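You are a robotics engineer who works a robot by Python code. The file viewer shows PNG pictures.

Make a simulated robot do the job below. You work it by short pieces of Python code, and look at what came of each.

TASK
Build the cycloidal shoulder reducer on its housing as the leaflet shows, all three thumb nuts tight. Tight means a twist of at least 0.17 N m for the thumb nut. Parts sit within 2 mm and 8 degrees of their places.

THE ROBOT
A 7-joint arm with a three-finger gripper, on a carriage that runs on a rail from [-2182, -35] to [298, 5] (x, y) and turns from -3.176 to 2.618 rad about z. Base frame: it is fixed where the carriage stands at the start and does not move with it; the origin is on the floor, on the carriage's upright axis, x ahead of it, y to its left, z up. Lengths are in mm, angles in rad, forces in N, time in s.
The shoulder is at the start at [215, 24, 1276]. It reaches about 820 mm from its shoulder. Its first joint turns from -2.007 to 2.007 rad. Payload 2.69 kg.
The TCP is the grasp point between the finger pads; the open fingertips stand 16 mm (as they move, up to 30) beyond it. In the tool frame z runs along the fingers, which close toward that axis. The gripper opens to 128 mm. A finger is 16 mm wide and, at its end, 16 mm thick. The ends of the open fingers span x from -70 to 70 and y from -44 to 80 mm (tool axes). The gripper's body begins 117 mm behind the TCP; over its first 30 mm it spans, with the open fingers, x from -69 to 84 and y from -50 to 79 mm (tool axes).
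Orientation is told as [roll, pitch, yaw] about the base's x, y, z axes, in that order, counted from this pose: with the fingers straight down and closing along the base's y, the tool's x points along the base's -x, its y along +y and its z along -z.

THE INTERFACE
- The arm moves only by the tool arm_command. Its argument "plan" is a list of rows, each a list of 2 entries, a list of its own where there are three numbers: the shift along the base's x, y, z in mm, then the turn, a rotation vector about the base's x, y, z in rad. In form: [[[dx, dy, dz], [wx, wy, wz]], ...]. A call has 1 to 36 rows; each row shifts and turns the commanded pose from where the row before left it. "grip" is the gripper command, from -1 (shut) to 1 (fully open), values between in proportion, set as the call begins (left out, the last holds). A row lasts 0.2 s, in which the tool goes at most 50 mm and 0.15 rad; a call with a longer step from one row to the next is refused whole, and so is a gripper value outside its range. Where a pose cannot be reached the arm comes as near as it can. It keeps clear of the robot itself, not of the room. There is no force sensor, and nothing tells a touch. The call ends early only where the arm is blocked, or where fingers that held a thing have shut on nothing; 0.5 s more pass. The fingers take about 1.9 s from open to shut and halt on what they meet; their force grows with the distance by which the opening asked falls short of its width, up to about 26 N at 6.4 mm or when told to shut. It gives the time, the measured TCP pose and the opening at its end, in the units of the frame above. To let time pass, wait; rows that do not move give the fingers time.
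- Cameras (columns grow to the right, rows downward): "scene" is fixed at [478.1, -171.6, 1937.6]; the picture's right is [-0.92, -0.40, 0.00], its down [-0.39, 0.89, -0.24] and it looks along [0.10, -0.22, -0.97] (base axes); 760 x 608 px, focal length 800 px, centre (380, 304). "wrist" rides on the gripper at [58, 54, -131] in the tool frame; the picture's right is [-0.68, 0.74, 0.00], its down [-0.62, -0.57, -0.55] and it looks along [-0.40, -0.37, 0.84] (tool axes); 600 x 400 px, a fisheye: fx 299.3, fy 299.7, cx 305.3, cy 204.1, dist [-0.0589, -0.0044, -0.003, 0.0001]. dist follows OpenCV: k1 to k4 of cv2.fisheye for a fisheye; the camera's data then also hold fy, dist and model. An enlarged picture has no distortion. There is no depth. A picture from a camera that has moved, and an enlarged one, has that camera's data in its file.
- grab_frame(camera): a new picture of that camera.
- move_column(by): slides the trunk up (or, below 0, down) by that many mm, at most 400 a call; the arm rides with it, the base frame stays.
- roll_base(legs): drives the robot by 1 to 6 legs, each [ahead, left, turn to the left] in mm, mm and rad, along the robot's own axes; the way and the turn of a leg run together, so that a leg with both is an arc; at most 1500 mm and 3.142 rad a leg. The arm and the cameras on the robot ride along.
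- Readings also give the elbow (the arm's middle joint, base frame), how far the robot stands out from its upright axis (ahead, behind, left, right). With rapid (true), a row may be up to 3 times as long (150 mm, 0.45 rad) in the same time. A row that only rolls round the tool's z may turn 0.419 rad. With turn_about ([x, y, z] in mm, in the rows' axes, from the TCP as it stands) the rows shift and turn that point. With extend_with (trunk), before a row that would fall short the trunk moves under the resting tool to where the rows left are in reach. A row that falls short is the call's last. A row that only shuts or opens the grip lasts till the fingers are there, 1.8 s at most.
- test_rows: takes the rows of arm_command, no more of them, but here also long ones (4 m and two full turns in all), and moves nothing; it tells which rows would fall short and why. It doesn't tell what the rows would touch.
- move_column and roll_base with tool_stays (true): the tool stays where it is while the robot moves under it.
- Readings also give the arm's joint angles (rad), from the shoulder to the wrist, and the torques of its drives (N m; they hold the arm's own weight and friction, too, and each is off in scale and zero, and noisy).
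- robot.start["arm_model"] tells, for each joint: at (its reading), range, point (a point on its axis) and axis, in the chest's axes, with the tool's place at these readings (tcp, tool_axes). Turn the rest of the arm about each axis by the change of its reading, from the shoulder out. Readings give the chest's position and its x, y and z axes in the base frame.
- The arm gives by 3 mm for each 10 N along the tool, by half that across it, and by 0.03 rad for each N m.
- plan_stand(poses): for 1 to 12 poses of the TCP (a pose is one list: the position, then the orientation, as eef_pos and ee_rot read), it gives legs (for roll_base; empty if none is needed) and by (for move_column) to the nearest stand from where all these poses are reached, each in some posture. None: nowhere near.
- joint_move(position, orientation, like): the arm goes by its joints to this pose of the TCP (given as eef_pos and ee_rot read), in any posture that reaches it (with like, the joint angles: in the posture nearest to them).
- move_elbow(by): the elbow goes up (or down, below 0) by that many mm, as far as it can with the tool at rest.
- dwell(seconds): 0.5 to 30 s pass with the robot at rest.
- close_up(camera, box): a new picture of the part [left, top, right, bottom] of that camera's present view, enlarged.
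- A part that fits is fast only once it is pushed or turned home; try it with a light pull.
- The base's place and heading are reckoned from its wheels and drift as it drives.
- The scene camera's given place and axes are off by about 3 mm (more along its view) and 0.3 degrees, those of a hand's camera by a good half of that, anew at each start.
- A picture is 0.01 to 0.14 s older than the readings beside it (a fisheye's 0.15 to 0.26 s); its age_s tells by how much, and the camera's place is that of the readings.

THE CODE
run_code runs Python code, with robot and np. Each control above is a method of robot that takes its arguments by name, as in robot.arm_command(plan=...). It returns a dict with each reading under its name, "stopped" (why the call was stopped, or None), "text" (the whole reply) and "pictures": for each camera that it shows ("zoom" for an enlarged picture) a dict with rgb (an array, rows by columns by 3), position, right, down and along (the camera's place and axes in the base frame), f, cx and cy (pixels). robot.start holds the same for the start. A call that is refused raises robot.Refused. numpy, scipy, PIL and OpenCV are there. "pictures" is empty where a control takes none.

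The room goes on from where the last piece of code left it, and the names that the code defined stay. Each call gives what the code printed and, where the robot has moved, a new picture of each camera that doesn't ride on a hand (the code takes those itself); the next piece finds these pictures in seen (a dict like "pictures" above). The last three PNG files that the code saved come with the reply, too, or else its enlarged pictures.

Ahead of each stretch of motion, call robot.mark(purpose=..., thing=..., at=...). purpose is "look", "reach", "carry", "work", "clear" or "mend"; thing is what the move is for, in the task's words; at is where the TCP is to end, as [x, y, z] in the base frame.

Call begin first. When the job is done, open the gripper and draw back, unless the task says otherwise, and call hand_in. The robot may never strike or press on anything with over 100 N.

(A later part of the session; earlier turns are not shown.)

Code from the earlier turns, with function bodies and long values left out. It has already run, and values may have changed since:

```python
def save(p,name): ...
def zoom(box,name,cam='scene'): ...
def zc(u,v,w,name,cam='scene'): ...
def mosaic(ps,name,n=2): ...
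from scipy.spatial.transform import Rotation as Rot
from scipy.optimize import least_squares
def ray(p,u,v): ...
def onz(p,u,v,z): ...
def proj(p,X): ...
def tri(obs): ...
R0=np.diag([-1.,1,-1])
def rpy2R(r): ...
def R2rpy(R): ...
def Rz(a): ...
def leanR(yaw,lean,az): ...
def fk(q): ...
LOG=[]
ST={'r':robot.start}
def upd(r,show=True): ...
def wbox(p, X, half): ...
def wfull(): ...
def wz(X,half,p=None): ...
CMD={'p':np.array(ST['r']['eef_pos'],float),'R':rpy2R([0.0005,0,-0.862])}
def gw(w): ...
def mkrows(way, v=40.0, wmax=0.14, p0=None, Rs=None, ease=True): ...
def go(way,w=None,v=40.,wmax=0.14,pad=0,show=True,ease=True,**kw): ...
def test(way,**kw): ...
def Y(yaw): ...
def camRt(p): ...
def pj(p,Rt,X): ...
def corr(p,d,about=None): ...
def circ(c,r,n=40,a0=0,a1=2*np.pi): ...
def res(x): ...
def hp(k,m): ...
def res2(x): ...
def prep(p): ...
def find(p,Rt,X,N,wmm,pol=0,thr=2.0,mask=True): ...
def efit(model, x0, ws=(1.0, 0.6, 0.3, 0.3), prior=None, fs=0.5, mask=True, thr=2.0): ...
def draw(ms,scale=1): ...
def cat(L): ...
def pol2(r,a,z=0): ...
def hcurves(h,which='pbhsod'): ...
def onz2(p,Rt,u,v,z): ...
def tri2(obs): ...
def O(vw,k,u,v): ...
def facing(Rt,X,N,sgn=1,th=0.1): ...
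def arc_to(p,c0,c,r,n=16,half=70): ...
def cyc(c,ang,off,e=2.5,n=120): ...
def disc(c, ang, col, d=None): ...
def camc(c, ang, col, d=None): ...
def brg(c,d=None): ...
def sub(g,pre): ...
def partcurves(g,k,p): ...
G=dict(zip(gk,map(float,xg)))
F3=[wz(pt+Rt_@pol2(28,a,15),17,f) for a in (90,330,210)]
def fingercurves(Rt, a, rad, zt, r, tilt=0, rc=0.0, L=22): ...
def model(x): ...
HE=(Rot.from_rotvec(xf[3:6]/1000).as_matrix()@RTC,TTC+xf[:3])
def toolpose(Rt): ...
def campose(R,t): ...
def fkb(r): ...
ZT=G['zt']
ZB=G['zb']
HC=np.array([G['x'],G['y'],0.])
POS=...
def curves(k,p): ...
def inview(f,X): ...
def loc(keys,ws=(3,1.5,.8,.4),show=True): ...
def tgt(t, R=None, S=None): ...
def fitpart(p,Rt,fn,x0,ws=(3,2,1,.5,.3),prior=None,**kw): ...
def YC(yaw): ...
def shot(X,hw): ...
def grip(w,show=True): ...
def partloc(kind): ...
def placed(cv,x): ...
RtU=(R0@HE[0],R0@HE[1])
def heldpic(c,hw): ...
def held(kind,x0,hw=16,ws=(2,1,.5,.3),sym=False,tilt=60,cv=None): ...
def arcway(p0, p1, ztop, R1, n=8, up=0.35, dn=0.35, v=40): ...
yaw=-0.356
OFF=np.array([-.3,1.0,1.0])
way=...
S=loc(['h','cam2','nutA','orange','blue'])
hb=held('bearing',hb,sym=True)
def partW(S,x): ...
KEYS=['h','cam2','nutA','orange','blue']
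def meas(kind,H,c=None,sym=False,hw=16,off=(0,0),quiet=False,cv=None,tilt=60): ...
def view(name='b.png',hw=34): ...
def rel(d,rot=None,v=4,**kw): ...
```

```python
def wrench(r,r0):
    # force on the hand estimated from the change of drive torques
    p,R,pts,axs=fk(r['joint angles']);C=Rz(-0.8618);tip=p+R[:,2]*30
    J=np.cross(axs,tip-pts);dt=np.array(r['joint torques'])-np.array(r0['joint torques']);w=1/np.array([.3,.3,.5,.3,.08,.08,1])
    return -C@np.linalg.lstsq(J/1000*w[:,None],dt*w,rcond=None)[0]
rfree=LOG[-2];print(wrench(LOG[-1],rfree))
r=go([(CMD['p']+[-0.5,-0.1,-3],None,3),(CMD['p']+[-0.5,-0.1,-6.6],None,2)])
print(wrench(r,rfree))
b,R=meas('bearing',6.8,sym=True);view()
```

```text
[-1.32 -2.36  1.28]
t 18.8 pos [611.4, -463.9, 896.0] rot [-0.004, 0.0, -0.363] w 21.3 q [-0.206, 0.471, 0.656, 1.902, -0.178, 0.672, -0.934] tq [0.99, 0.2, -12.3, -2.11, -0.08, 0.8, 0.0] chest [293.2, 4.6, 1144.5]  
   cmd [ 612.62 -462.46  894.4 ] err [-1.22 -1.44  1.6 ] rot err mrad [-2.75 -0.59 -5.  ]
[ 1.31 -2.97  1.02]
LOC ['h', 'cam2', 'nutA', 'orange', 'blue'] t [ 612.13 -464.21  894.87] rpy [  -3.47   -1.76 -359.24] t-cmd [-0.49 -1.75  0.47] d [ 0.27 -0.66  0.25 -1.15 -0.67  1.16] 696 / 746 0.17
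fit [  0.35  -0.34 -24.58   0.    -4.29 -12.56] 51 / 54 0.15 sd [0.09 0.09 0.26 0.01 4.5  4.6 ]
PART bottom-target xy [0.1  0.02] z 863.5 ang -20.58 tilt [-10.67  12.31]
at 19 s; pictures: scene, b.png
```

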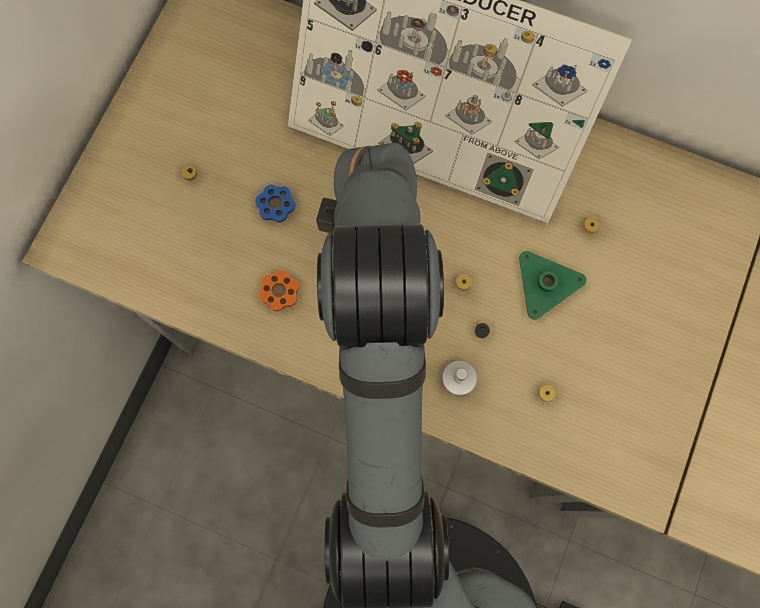

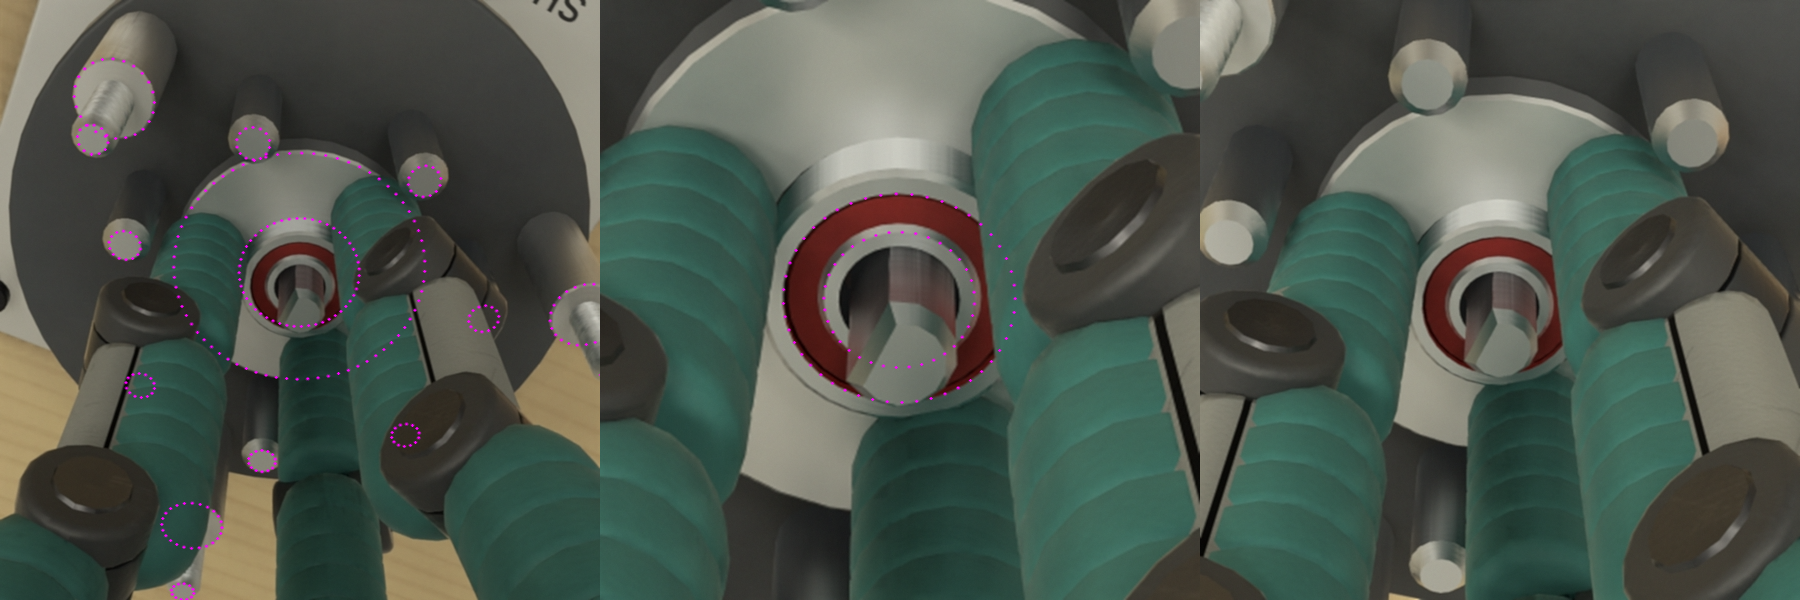

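```python
r=go([(CMD['p']+[0.1,-0.4,0],None)],w=23.6,pad=2)
print(wrench(r,rfree))
S=loc(KEYS);p=shot(HC+[0,0,ZB+2],18)
xb3=fitpart(p,S['Rt'],lambda x:brg(x,sub(G,'b_')),HC+[0,0,ZB-0.3],ws=(1,.5,.3));print(xb3-HC-[0,0,ZB])
mosaic(draw(fitpart.ms)+[p],'b.png')
```

```text
t 19.6 pos [611.3, -463.4, 896.2] rot [-0.003, 0.0, -0.354] w 23.1 q [-0.204, 0.469, 0.656, 1.904, -0.176, 0.672, -0.942] tq [0.5, 0.33, -12.7, -3.58, -0.18, 0.18, -0.07] chest [293.1, 4.7, 1144.5]  
   cmd [ 612.72 -462.86  894.4 ] err [-1.42 -0.54  1.8 ] rot err mrad [-1.81 -0.95  4.  ]
[ 0.2  -0.83  0.85]
LOC ['h', 'cam2', 'nutA', 'orange', 'blue'] t [ 612.04 -463.76  894.04] rpy [  -1.84   -2.62 -351.12] t-cmd [-0.68 -0.9  -0.36] d [-0.59 -0.37  0.05  0.66 -1.64  1.91] 706 / 743 0.15
fit [ 612.5  -464.99  864.42] 52 / 54 0.2 sd [0.03 0.06 0.14]
[ 0.18 -0.13 -0.33]
at 20 s; pictures: scene, b.png
```

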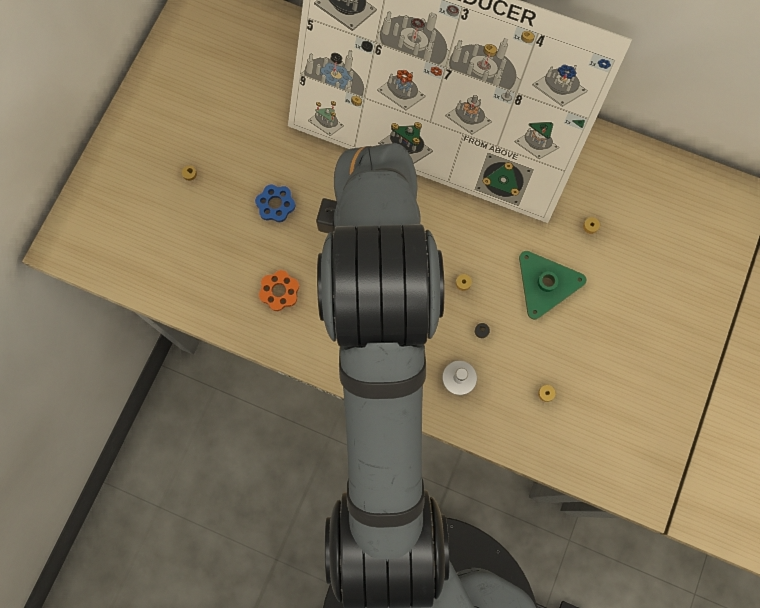

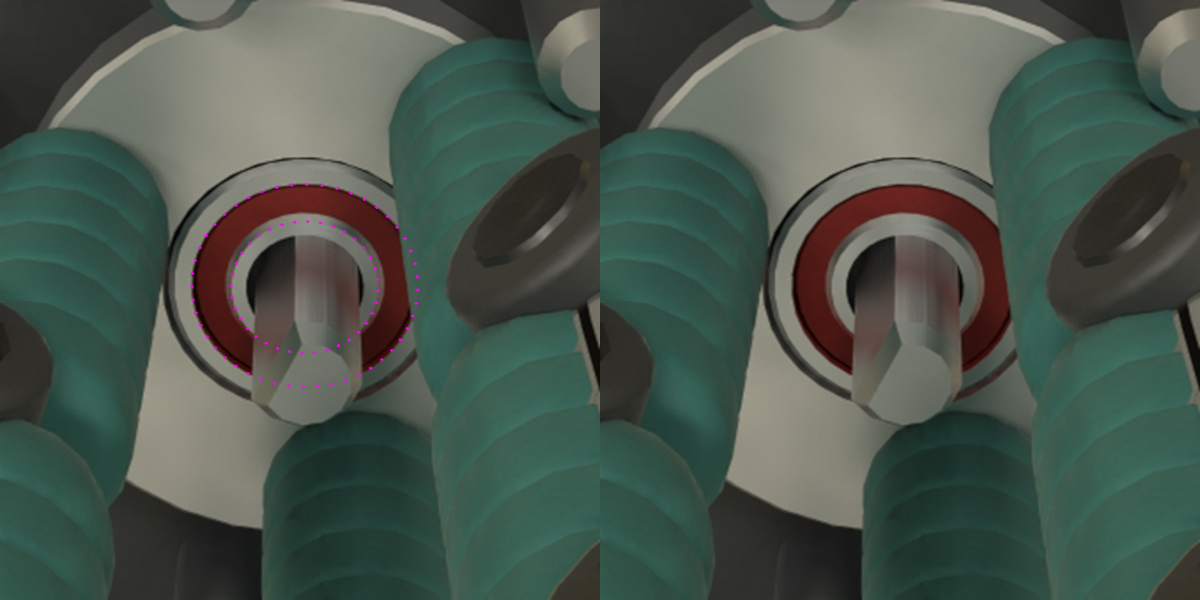

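```python
def shaftc(x):
    c=np.array([G['x'],G['y'],x[0]]);a=np.radians(x[1]);u=pol2(1,x[1]);v=pol2(1,x[1]+90)
    s=np.linspace(-2,2,16)[:,None];return [(*circ(c,x[2],24,a+1.2,a+2*np.pi-1.2),0),(c+u*x[3]+s*v,np.tile(u,(16,1)),-1)]
xs=fitpart(p,S['Rt'],shaftc,[879.7,181,3,1.5],ws=(.6,.3,.2));mosaic(draw(fitpart.ms),'b.png',1)
def kn(x):
    a=pj(F3[0],HE,pol2(x[0],90,x[1])+pol2(x[2],0))-[323,290];b=pj(F3[1],HE,pol2(x[0],330,x[1])+pol2(x[2],60))-[177,318];return np.r_[a,b]
s=least_squares(kn,[35,-10,10]);print('knuckle at w=40',s.x,s.fun, 'radius',125/F3[1]['f']*np.dot(pol2(s.x[0],330,s.x[1])-HE[1],HE[0][:,2]))
BASE=np.array([293.1,4.8,0]);c1=np.array([G['jx'],G['jy'],0]);u=(c1-BASE);D1=np.linalg.norm(u);u/=D1;az=np.arctan2(u[1],u[0]);print(D1,np.degrees(az))
def rakepose(dist,lean,h,yaw,w=14):
    # dist: radial place of the two near fingertips' centres; h: their lowest point over the table
    R=leanR(yaw,lean,az);rr=(w/2+8)/2;e=Rot.from_rotvec(np.array([np.sin(az),-np.cos(az),0])*lean).as_matrix()@u
    near=BASE+u*dist+[0,0,ZT+h+3+5*np.sin(lean)]
    return near+e*rr-R[:,2]*(29.0-3),R
yawr=az+np.radians(30)
for ld in (22,24,26):
    pr,Rr=rakepose(D1+24,np.radians(ld),3,yawr)
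    print(ld,pr);test([(CMD['p']+[0,0,60],None),(pr+[0,0,60],Rr),(pr,None),rakepose(715,np.radians(3),3,yawr)])
```

```text
fit [880.33 180.81   3.56   1.56] 28 / 28 0.07 sd [0.04 0.45 0.01 0.01]
knuckle at w=40 [34.86 -8.58  8.54] [-0.52 -2.52  0.55  2.64] radius 7.933047130759672
820.0326319541036 -37.94954715849545
22 [ 956.47 -512.54  852.5 ]
every row is in reach
24 [ 955.73 -511.96  852.55]
every row is in reach
26 [ 954.99 -511.39  852.56]
every row is in reach
at 20 s; pictures: scene, b.png
```

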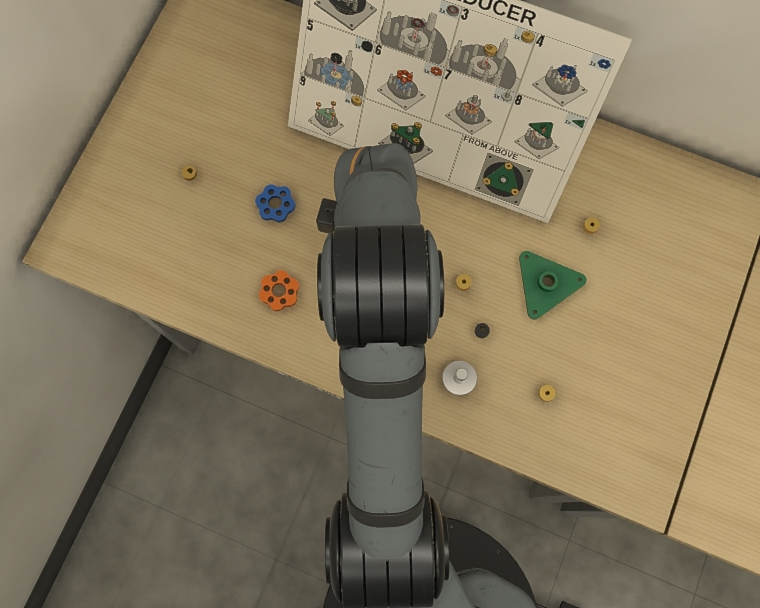

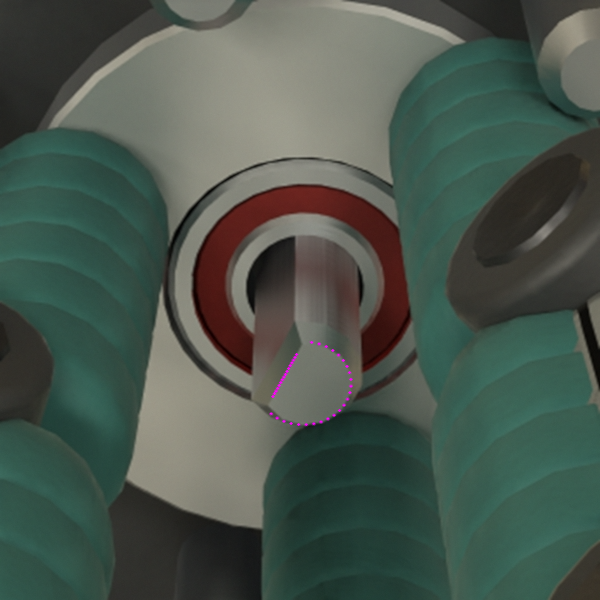

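```python
robot.mark(purpose='clear',thing='bearing',at=[612,-464,925])
rel([0,0,30],v=12)
pr,Rr=rakepose(D1+24,np.radians(24),3,yawr)
robot.mark(purpose='reach',thing='brass cam',at=[float(v) for v in pr])
OFF=np.array([0.5,1.2,0.])
way=[([614,-464,955],None,30),([680,-466,960],leanR(-0.3,0.05,az)),([880,-490,915],leanR(yawr,0.33,az)),(pr+OFF+[0,0,22],Rr,25)]
test(way)
r=go(way,w=14,v=45)
S=loc(['cam1','blue']);print('want',pr,R2rpy(Rr)*1000)
save(S['f'],'a.png');mosaic(draw(S['ms']),'b.png')
```

```text
t 20.8 pos [611.4, -463.5, 926.4] rot [-0.003, 0.0, -0.354] w 23.1 q [-0.19, 0.449, 0.583, 1.883, -0.208, 0.782, -0.967] tq [1.43, 0.54, -13.83, -4.82, -0.27, 0.03, -0.08] chest [293.1, 4.9, 1144.5]  
   cmd [ 612.72 -462.86  924.4 ] err [-1.32 -0.64  2.  ] rot err mrad [-1.81 -0.95  4.  ]
every row is in reach
t 23.7 pos [953.9, -513.4, 873.5] rot [-0.212, -0.353, -0.099] w 13.1 q [-0.281, 0.087, 1.285, 0.705, -0.22, 0.864, -0.761] tq [0.95, 1.06, -19.88, -6.62, -0.03, -0.79, 0.02] chest [293.1, 4.9, 1144.5]  
   cmd [ 956.23 -510.76  874.55] err [-2.33 -2.64 -1.05] rot err mrad [7.26 6.28 2.19]
LOC ['cam1'] t [ 953.87 -513.1   871.71] rpy [-211.76 -354.2   -98.16] t-cmd [-2.35 -2.33 -2.83] d [-2.4   0.2  -0.31  1.54  0.43  0.98] 100 / 102 0.17
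want [ 955.73 -511.96  852.55] [-219.04 -359.97  -98.74]
at 24 s; pictures: scene, a.png, b.png
```

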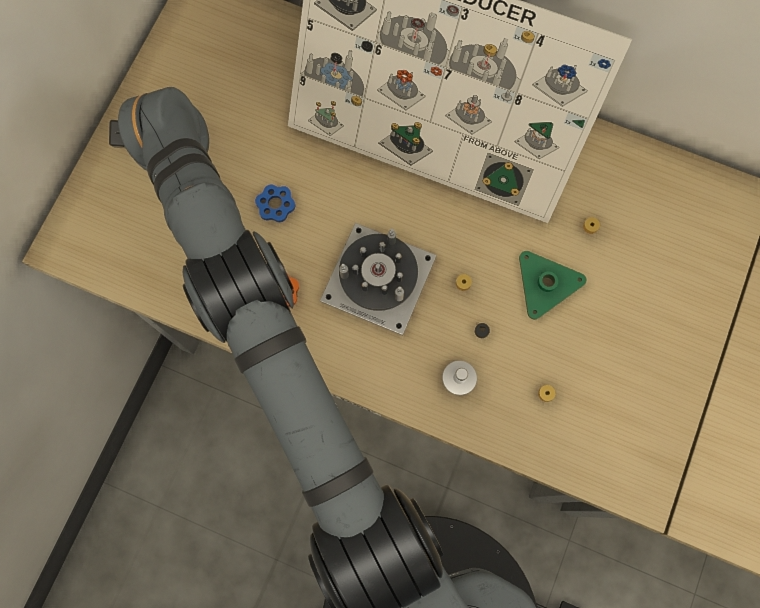

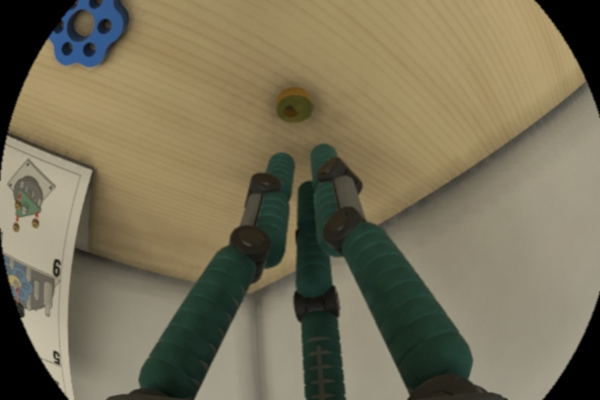

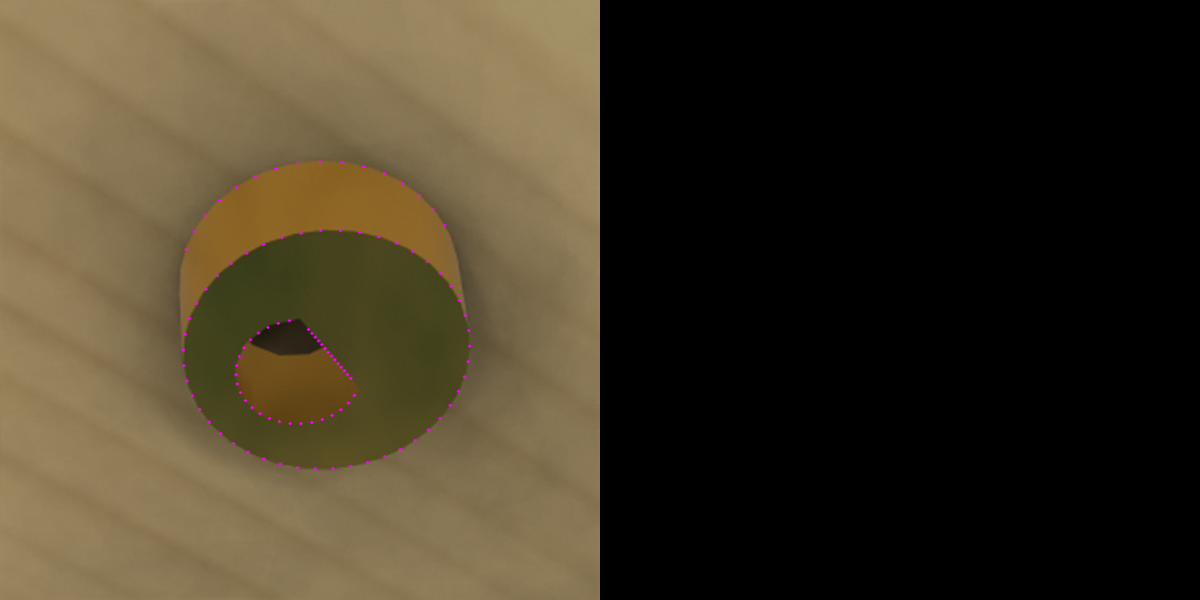

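```python
pe,Re=rakepose(712,np.radians(3),2.5,yawr)
robot.mark(purpose='work',thing='brass cam',at=[float(v) for v in pe])
o1=np.array([2.0,2.0,2.0]);o2=np.array([1.5,1.5,0.8])
way=[(rakepose(D1+23,np.radians(24),2.5,yawr)[0]+o1,Rr,10)]
for a in np.linspace(0,1,6):
    p_,R_=rakepose(D1+13+a*(712-D1-13),np.radians(23-20*a),2.5,yawr);way.append((p_+o1+(o2-o1)*a,R_,7 if a==0 else 13))
test(way)
r=go(way)
S=loc(['blue','orange','h'])
X=BASE+u*699+[0,0,ZT+8];p=shot(X,18)
save(S['f'],'a.png');save(p,'b.png')
```

```text
every row is in reach
t 26.9 pos [861.3, -434.9, 852.5] rot [-0.027, -0.044, -0.135] w 13.1 q [-0.284, 0.084, 1.141, 1.021, -0.295, 1.087, -0.819] tq [1.71, 0.52, -18.1, -5.52, -0.23, 0.07, -0.1] chest [293.2, 4.7, 1144.5]  
   cmd [ 860.88 -435.33  850.63] err [0.42 0.43 1.87] rot err mrad [-0.61  1.44  3.12]
LOC ['blue'] t [ 861.81 -435.64  850.41] rpy [ -21.8   -47.04 -130.78] t-cmd [ 0.93 -0.31 -0.22] d [-0.65 -1.47 -0.09  2.75 -5.09  1.93] 247 / 260 0.34
at 27 s; pictures: scene, a.png, b.png
```

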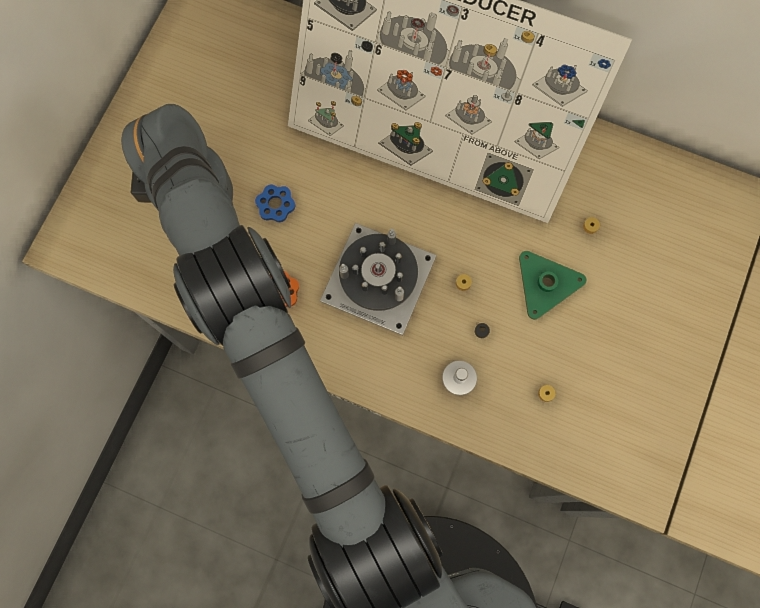

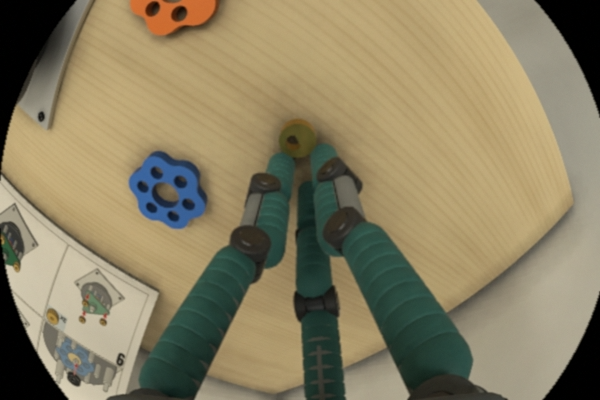

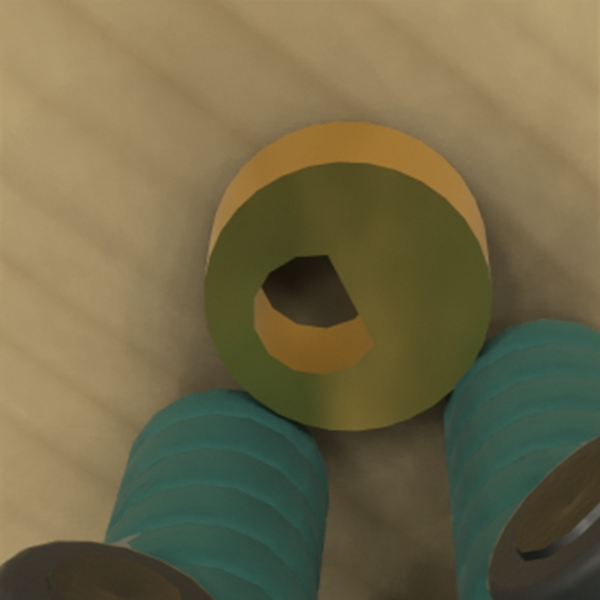

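```python
X=onz2(p,S['Rt'],348,296,ZT+8)
xc=fitpart(p,S['Rt'],lambda x:camc(x[:3],x[3],'cam1',sub(G,'c_')),[*X,66],ws=(1.5,1,.5,.3))
G['jx'],G['jy'],G['ja']=float(xc[0]),float(xc[1]),float(xc[3]);POS['cam1']=([G['jx'],G['jy'],ZT+6],16)
PINS=np.array([pol2(32,G['ap']+i*360/7) for i in range(7)])
def clearance(c,yawdeg,rad): return min(np.linalg.norm(PINS-(c+pol2(rad,90+yawdeg+120*k)),axis=1).min() for k in range(3))-12.1
print([(y,round(clearance(pol2(2.5,181.05),y,18.5),1)) for y in range(40,135,5)])
yfin=66;yg=np.radians(yfin-(181.05-G['ja']));print(np.degrees(yg))
robot.mark(purpose='reach',thing='brass cam',at=[G['jx'],G['jy'],ZT+31])
c=np.array([G['jx'],G['jy'],ZT]);o=np.array([-0.5,0.5,0.3])
r=go([(CMD['p']+u*1.5+[0,0,12],None,8)],show=False)
r=go([(c+[0,0,46]+o,YC(yg),10),(c+[0,0,39]+o,None,6)],w=38)
S=loc(['cam1','blue','orange','h']);print(S['t']-c)
save(S['f'],'a.png');mosaic(draw(S['ms'])[:2],'b.png')
```

```text
fit [ 846.71 -423.56  825.75   65.24] 75 / 78 0.19 sd [0.02 0.03 0.09 0.24]
[(40, np.float64(0.0)), (45, np.float64(0.5)), (50, np.float64(1.2)), (55, np.float64(2.3)), (60, np.float64(3.5)), (65, np.float64(3.1)), (70, np.float64(1.8)), (75, np.float64(0.7)), (80, np.float64(-0.2)), (85, np.float64(-0.8)), (90, np.float64(-1.1)), (95, np.float64(-1.0)), (100, np.float64(-0.5)), (105, np.float64(0.3)), (110, np.float64(1.3)), (115, np.float64(2.6)), (120, np.float64(3.6)), (125, np.float64(2.7)), (130, np.float64(1.6))]
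-49.81388214352738
t 29.7 pos [845.1, -423.4, 856.1] rot [0.001, 0.0, -0.873] w 38.3 q [-0.37, 0.197, 1.115, 1.058, -0.307, 1.134, -0.127] tq [0.82, 0.57, -18.39, -5.09, -0.07, -0.1, -0.16] chest [293.1, 4.9, 1144.5]  
   cmd [ 846.21 -423.06  857.01] err [-1.11 -0.34 -0.91] rot err mrad [ 1.64 -2.77 -1.58]
LOC ['cam1', 'blue', 'orange'] t [ 846.67 -424.1   856.99] rpy [   3.48    0.8  -870.46] t-cmd [ 0.45 -1.04 -0.02] d [ 1.03 -0.55  2.   -0.27  0.65 -1.41] 485 / 555 0.43
[-0.05 -0.54 39.28]
at 30 s; pictures: scene, a.png, b.png
```

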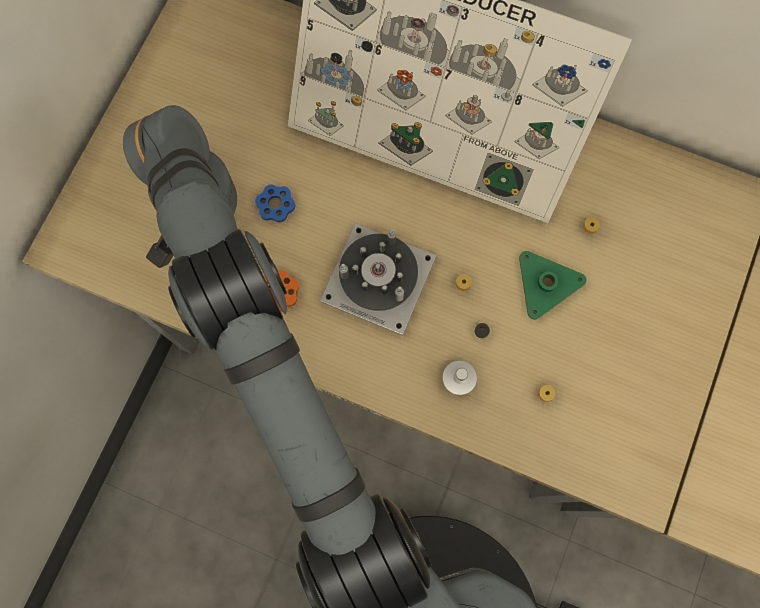

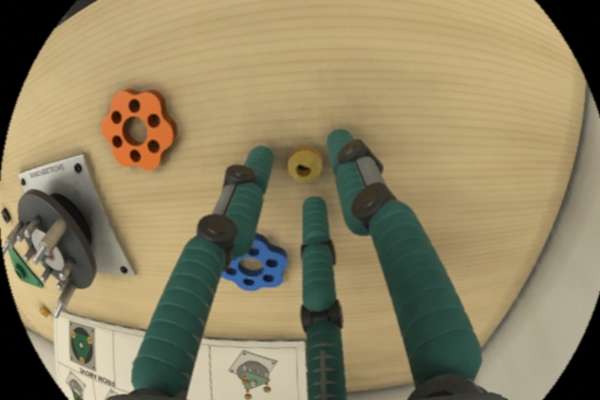

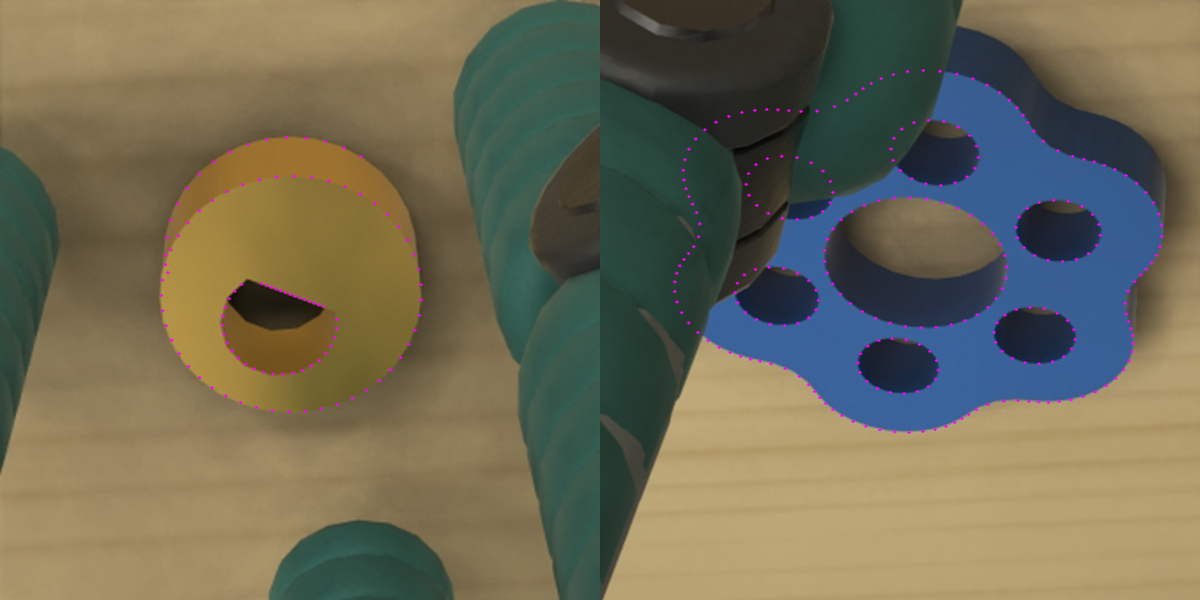

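```python
rel([0,0.5,-8.0],rot=[0,0,np.radians(-4)])
S=loc(['cam1','blue','orange']);print(S['t']-c)
if abs(S['t'][2]-ZT-31)<1.2:
    r=grip(16)
    hc=held('cam1',[0,0,ZT+8-S['t'][2],G['ja']-np.degrees(R2rpy(S['R'])[2]),0,0])
    mosaic(draw(fitpart.ms)+[heldpic(hc,32)],'b.png',2)
```

```text
t 30.9 pos [844.9, -424.5, 849.9] rot [-0.002, 0.002, -0.941] w 38.3 q [-0.429, 0.274, 1.152, 1.012, -0.316, 1.15, -0.079] tq [1.62, 0.88, -17.59, -5.01, -0.04, -0.13, -0.04] chest [293.1, 5.0, 1145.1]  
   cmd [ 846.21 -422.56  849.01] err [-1.31 -1.94  0.89] rot err mrad [1.29 0.73 0.23]
LOC ['cam1', 'blue', 'orange'] t [ 846.16 -424.92  848.26] rpy [  -1.08    4.19 -938.91] t-cmd [-0.05 -2.35 -0.75] d [ 0.27 -1.18  0.72  3.61 -0.52  0.17] 530 / 593 0.37
[-0.55 -1.35 30.55]
t 32.1 pos [844.7, -424.6, 849.7] rot [-0.001, 0.001, -0.94] w 20.8 q [-0.429, 0.276, 1.15, 1.016, -0.314, 1.147, -0.08] tq [1.27, 0.44, -17.74, -5.49, -0.17, -0.1, -0.05] chest [293.1, 4.8, 1145.1]  
fit [  0.09  -0.05 -21.79 120.51   2.08  -2.5 ] 60 / 63 0.22 sd [0.12 0.12 0.32 0.33 4.39 5.22]
at 32 s; pictures: scene, b.png
```

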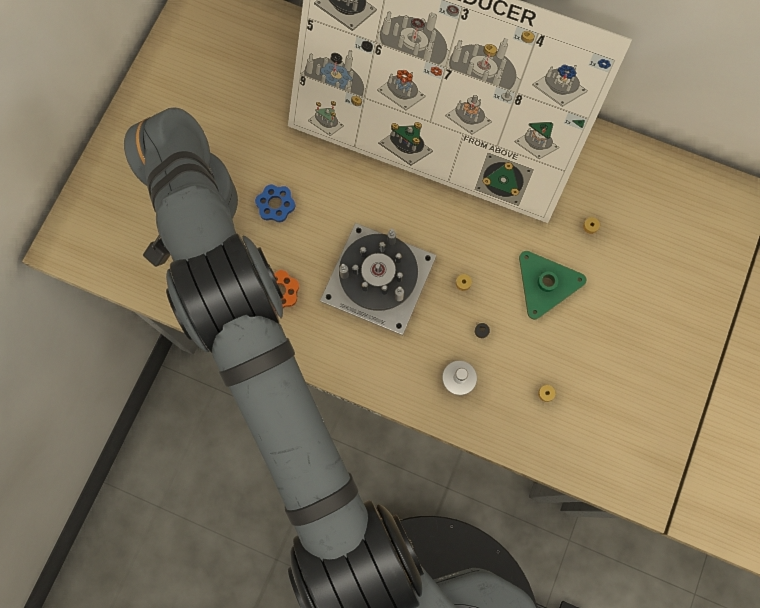

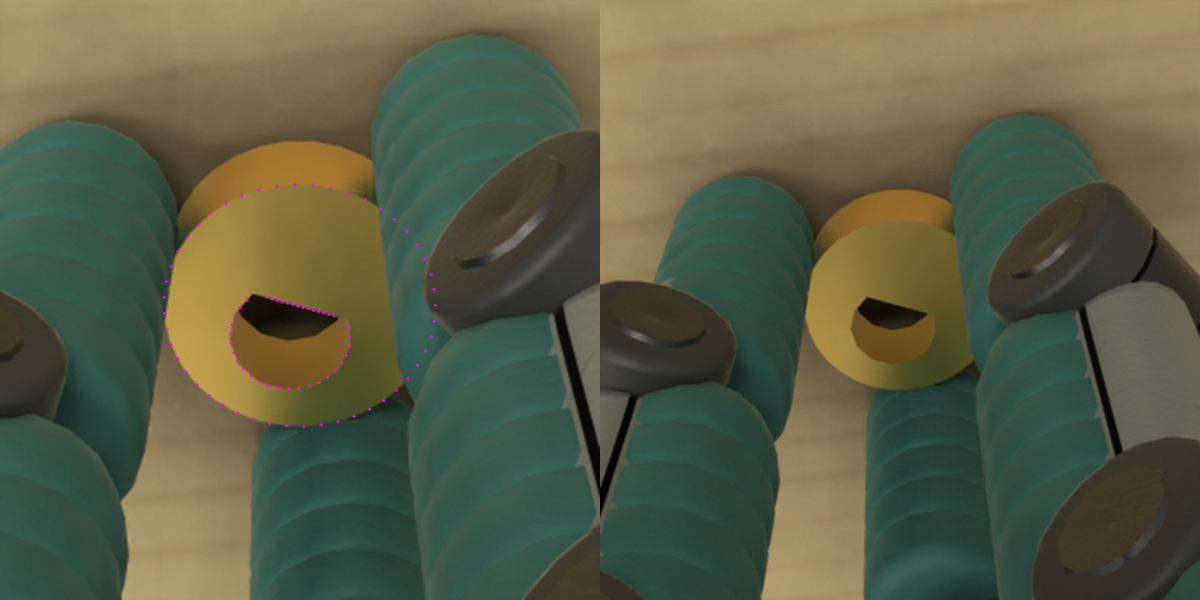

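```python
def held(kind,x0,hw=16,ws=(2,1,.5,.3),sym=False,tilt=60,cv=None):
    p=heldpic(x0,hw);cv=cv or partloc(kind);x0=np.array(x0,float);rnd=kind in('cam1','cam2','nut','bearing')
    x=fitpart(p,RtU,lambda x:placed(cv,x),x0,ws=ws,prior=lambda x:np.r_[(x[3]-x0[3])/(0.01 if sym else 20),x[4:6]/tilt,(x[:2]-[0.3,-0.27])/(0.07 if rnd else 10)]);ST['held']=x;return x
yaw=np.radians(181.05-120.5);ct=HC+pol2(2.5,181.05)-Rz(yaw)@[0.3,-0.27,0]
robot.mark(purpose='carry',thing='brass cam',at=[float(ct[0]),float(ct[1]),895.5])
OFF=np.array([0.5,1.3,-0.7])
way=[([842,-424,880],YC(-0.85)),([800,-432,935],YC(-0.4)),([690,-452,958],YC(0.55)),([622,-463,952],YC(yaw-0.03)),(ct+[0,0,936]+OFF,YC(yaw),20),(ct+[0,0,918]+OFF,None,10)]
test(way)
r=go(way,v=38)
KEYS=['h','orange','blue','nutA','cam2']
b,R=meas('cam1',8,off=(-2.5,0));view();save(ST['S']['f'],'a.png')
```

```text
every row is in reach
t 36.2 pos [607.0, -465.6, 918.0] rot [0.007, 0.007, 1.051] w 20.8 q [0.033, 0.138, 0.581, 1.939, -0.204, 0.724, -2.26] tq [0.69, 0.84, -13.04, -3.7, -0.07, -0.09, 0.03] chest [293.1, 4.7, 1145.1]  
   cmd [ 609.94 -463.74  917.3 ] err [-2.94 -1.86  0.7 ] rot err mrad [-1.62  7.54 -3.82]
LOC ['h', 'orange', 'blue'] t [ 609.03 -466.62  919.1 ] rpy [   8.9     4.96 1057.74] t-cmd [-0.9  -2.88  1.8 ] d [-0.59 -3.64  3.14  2.05  0.29  1.28] 232 / 243 0.19
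fit [  0.27  -0.22 -22.34 120.72  -7.91  -8.13] 56 / 59 0.21 sd [0.05 0.05 0.13 0.31 3.89 4.02]
PART bottom-target xy [-0.68 -1.54] z 888.76 ang -178.68 tilt [-0.69 -3.25]
at 36 s; pictures: scene, b.png, a.png
```

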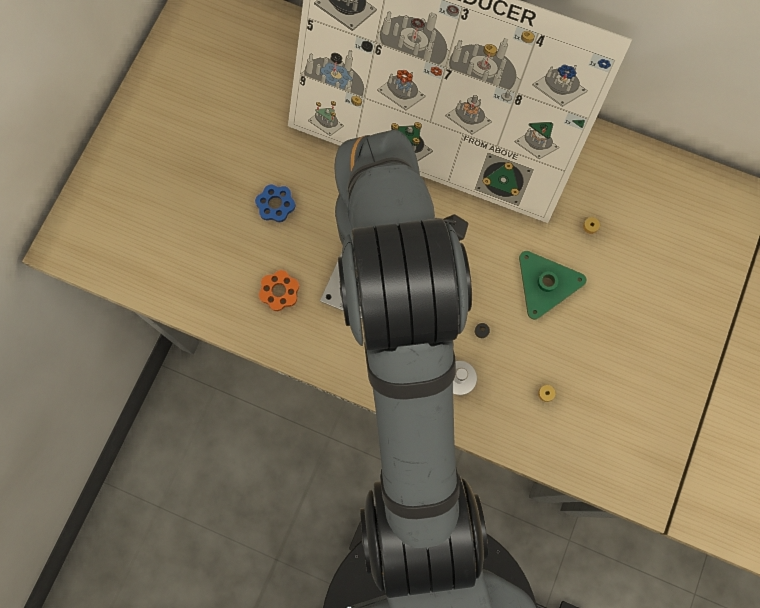

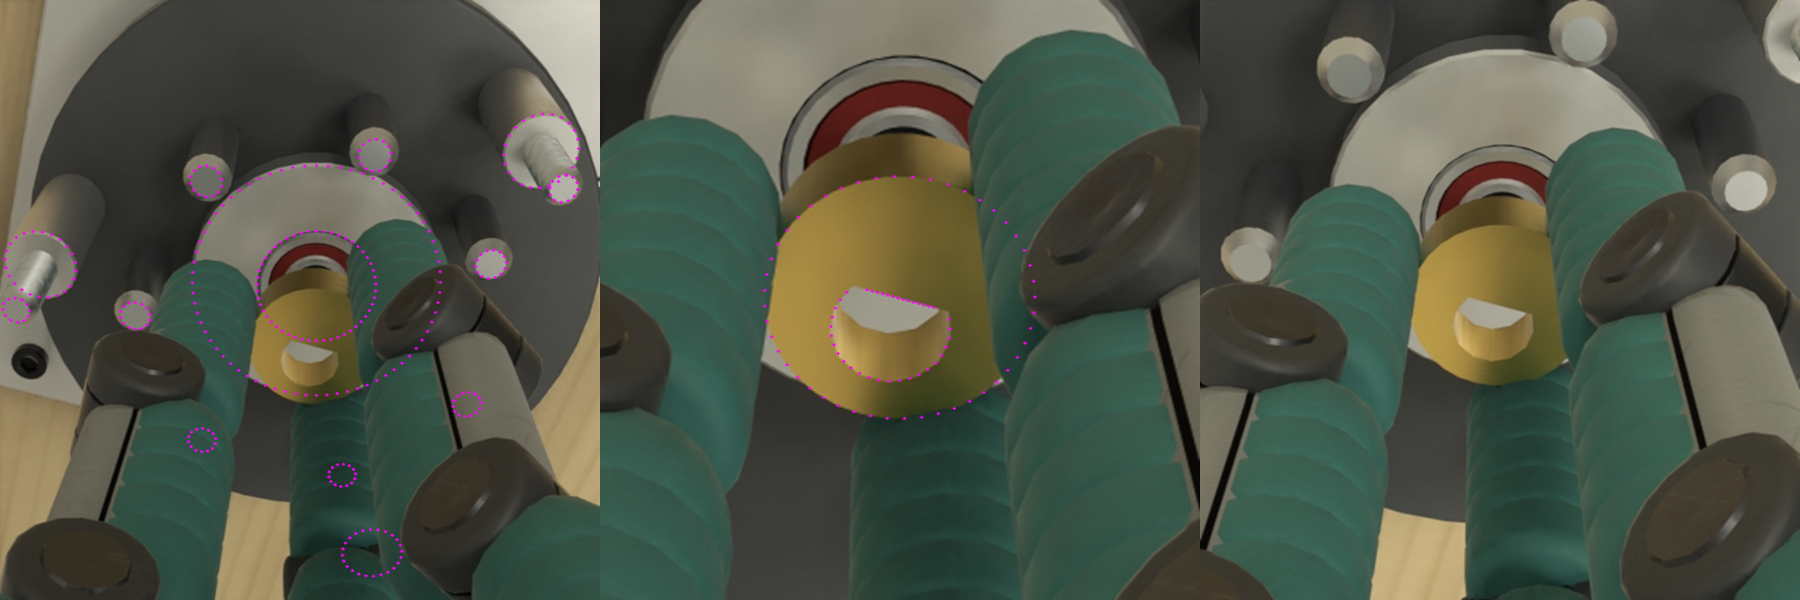

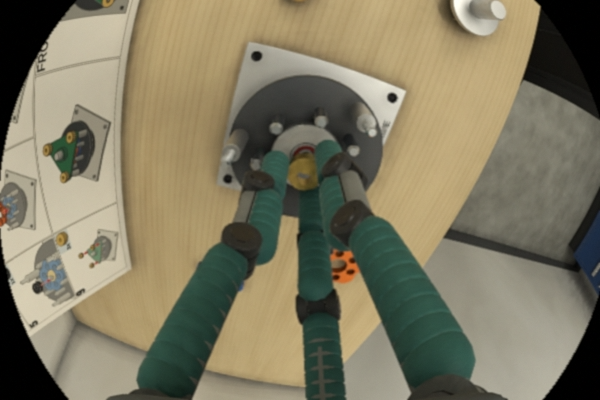

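```python
rel([0.8,1.7,-7.0])
b,R=meas('cam1',8,off=(-2.5,0));view()
```

```text
t 36.9 pos [609.1, -465.6, 911.9] rot [0.002, 0.0, 1.052] w 20.8 q [0.035, 0.136, 0.595, 1.95, -0.182, 0.695, -2.262] tq [0.78, 0.65, -12.7, -4.12, 0.03, -0.13, -0.04] chest [293.1, 4.8, 1145.1]  
   cmd [ 610.74 -462.04  910.3 ] err [-1.64 -3.56  1.6 ] rot err mrad [ 1.98 -0.26 -2.8 ]
LOC ['h', 'orange', 'blue'] t [ 610.33 -465.73  911.55] rpy [   4.08   -1.42 1057.02] t-cmd [-0.41 -3.7   1.25] d [ 0.02 -3.73  0.96  5.72  0.82  2.92] 238 / 249 0.24
fit [  0.28  -0.23 -22.33 121.3   -1.07  -8.43] 51 / 55 0.25 sd [0.05 0.05 0.13 0.35 3.59 3.85]
PART bottom-target xy [ 0.8  -0.51] z 881.23 ang -178.14 tilt [ -2.21 -10.06]
at 37 s; pictures: scene, b.png
```

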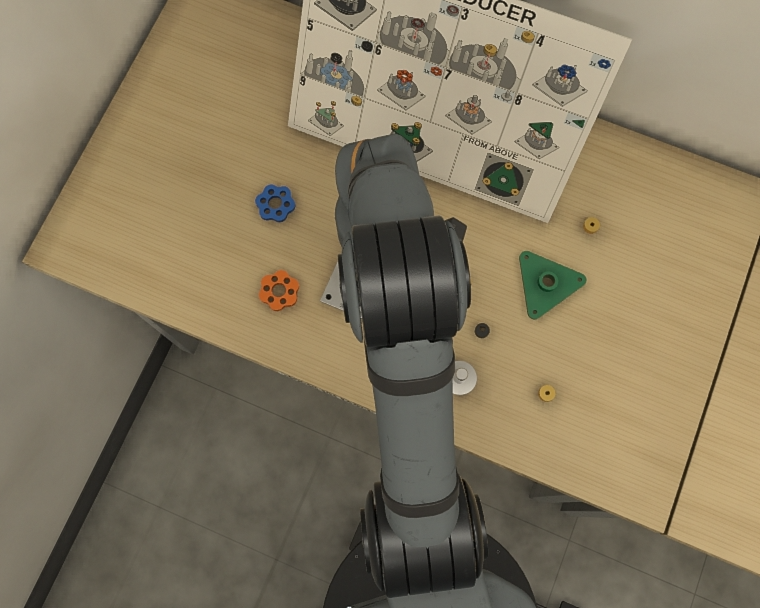

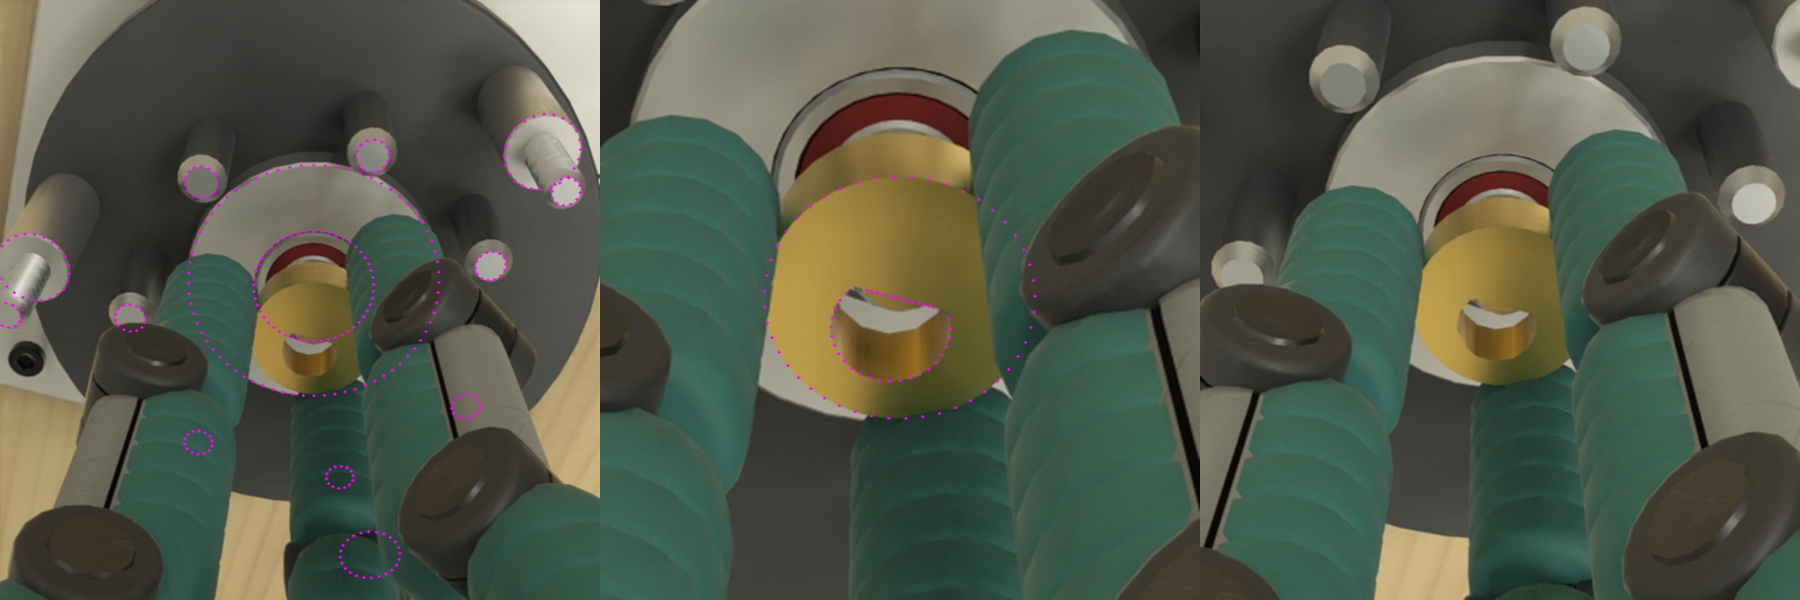

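```python
rfree=LOG[-1]
r=go([(CMD['p']+[-0.8,0.35,-0.8],Rz(-0.005)@CMD['R'],1.2),(CMD['p']+[-0.8,0.35,-6],None,2)])
print(wrench(r,rfree))
b,R=meas('cam1',8,off=(-2.5,0));view()
```

```text
t 38.1 pos [608.0, -463.7, 905.9] rot [0.001, 0.003, 1.052] w 20.8 q [0.033, 0.14, 0.606, 1.96, -0.175, 0.665, -2.255] tq [1.12, 0.23, -11.59, -3.11, 0.12, 0.59, -0.08] chest [293.2, 4.6, 1145.1]  
   cmd [ 609.94 -461.69  904.3 ] err [-1.94 -2.01  1.6 ] rot err mrad [-1.12  0.35  2.2 ]
[ 1.12 -2.32  0.22]
LOC ['h', 'orange', 'blue'] t [ 609.83 -464.65  904.8 ] rpy [   0.13    1.54 1055.49] t-cmd [-0.1  -2.96  0.5 ] d [ 0.72 -1.92  0.77 -0.56 -0.5   0.67] 221 / 241 0.2
fit [  0.3   -0.25 -22.42 120.83  -4.62  -6.68] 55 / 58 0.18 sd [0.05 0.05 0.13 0.32 3.6  3.92]
PART bottom-target xy [0.4  0.39] z 874.4 ang -178.7 tilt [-6.44 -2.26]
at 38 s; pictures: scene, b.png
```

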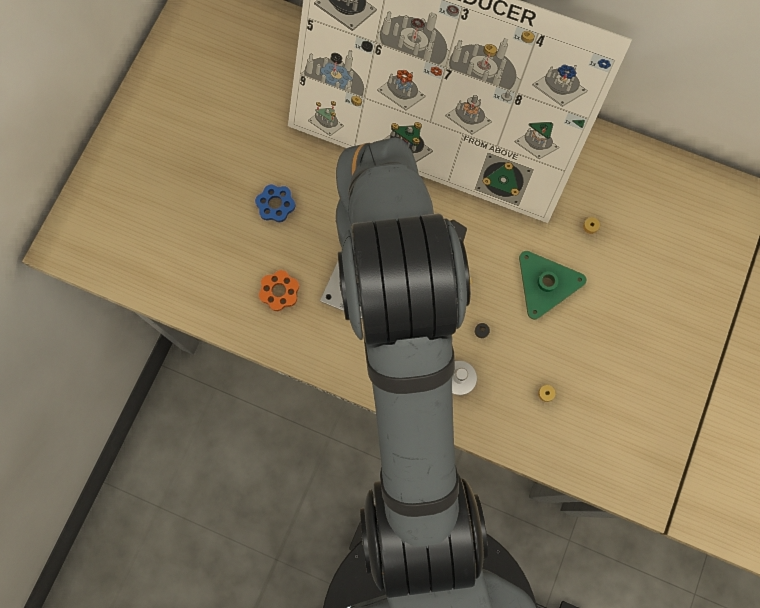

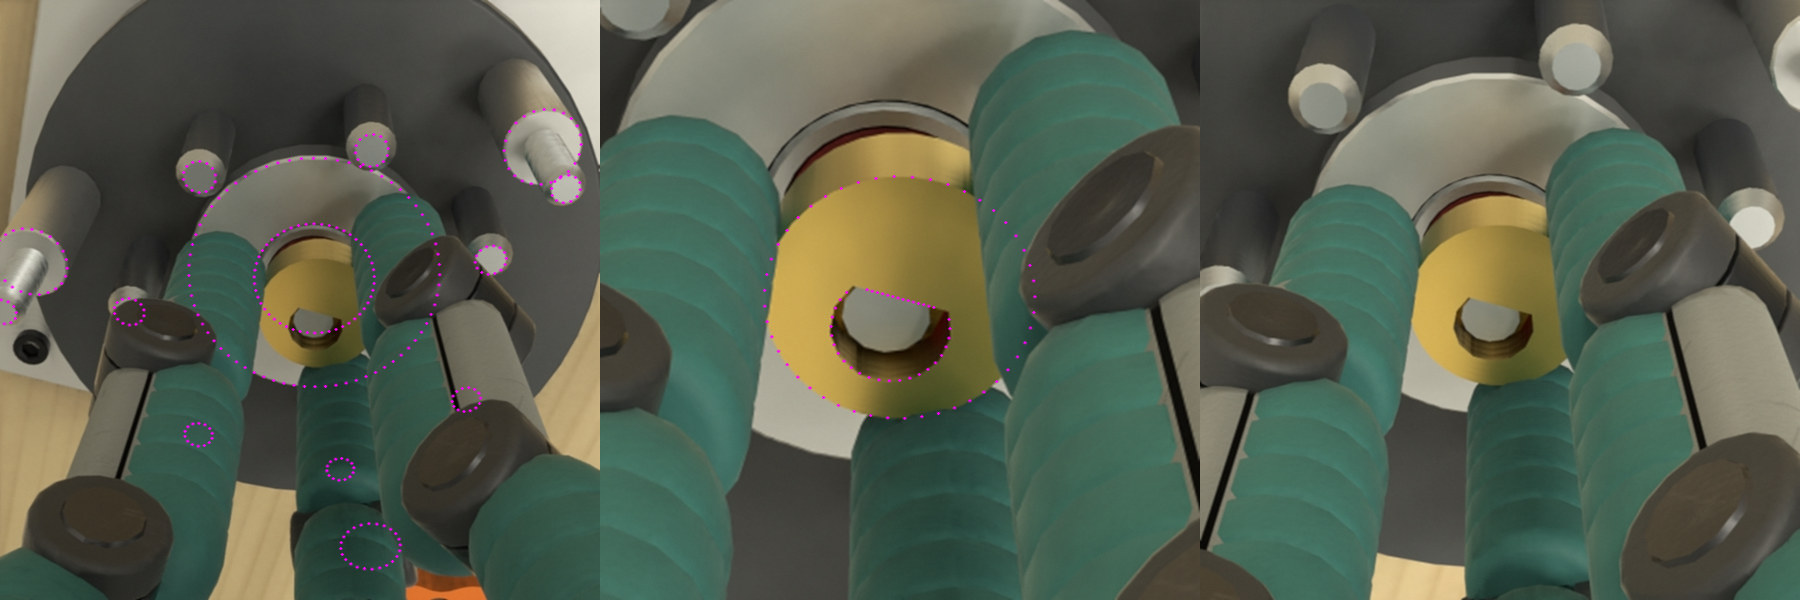

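```python
r=go([(CMD['p']+[-0.2,-0.9,-4],None,3),(CMD['p']+[-0.2,-0.9,-10.0],None,2.5)])
print(wrench(r,rfree))
b,R=meas('cam1',8,off=(-2.5,0));view()
```

```text
t 39.2 pos [607.6, -464.2, 896.9] rot [0.001, 0.001, 1.052] w 20.8 q [0.033, 0.14, 0.632, 1.96, -0.166, 0.637, -2.25] tq [0.81, 0.77, -10.75, -3.53, -0.2, 0.06, 0.0] chest [293.0, 4.9, 1145.1]  
   cmd [ 609.74 -462.59  894.3 ] err [-2.14 -1.61  2.6 ] rot err mrad [ 0.62 -0.64  2.2 ]
[ 1.03 -0.23  3.82]
LOC ['h', 'orange', 'blue'] t [ 609.72 -464.73  896.14] rpy [   0.6    -1.16 1057.15] t-cmd [-0.02 -2.14  1.84] d [ 0.33 -2.27  2.27  1.83 -2.96  2.88] 207 / 226 0.2
fit [  0.28  -0.25 -22.43 120.46  -5.89  -2.99] 45 / 47 0.19 sd [0.05 0.05 0.13 0.33 3.74 4.15]
PART bottom-target xy [0.31 0.34] z 865.73 ang -178.97 tilt [-6.66 -1.01]
at 39 s; pictures: scene, b.png
```

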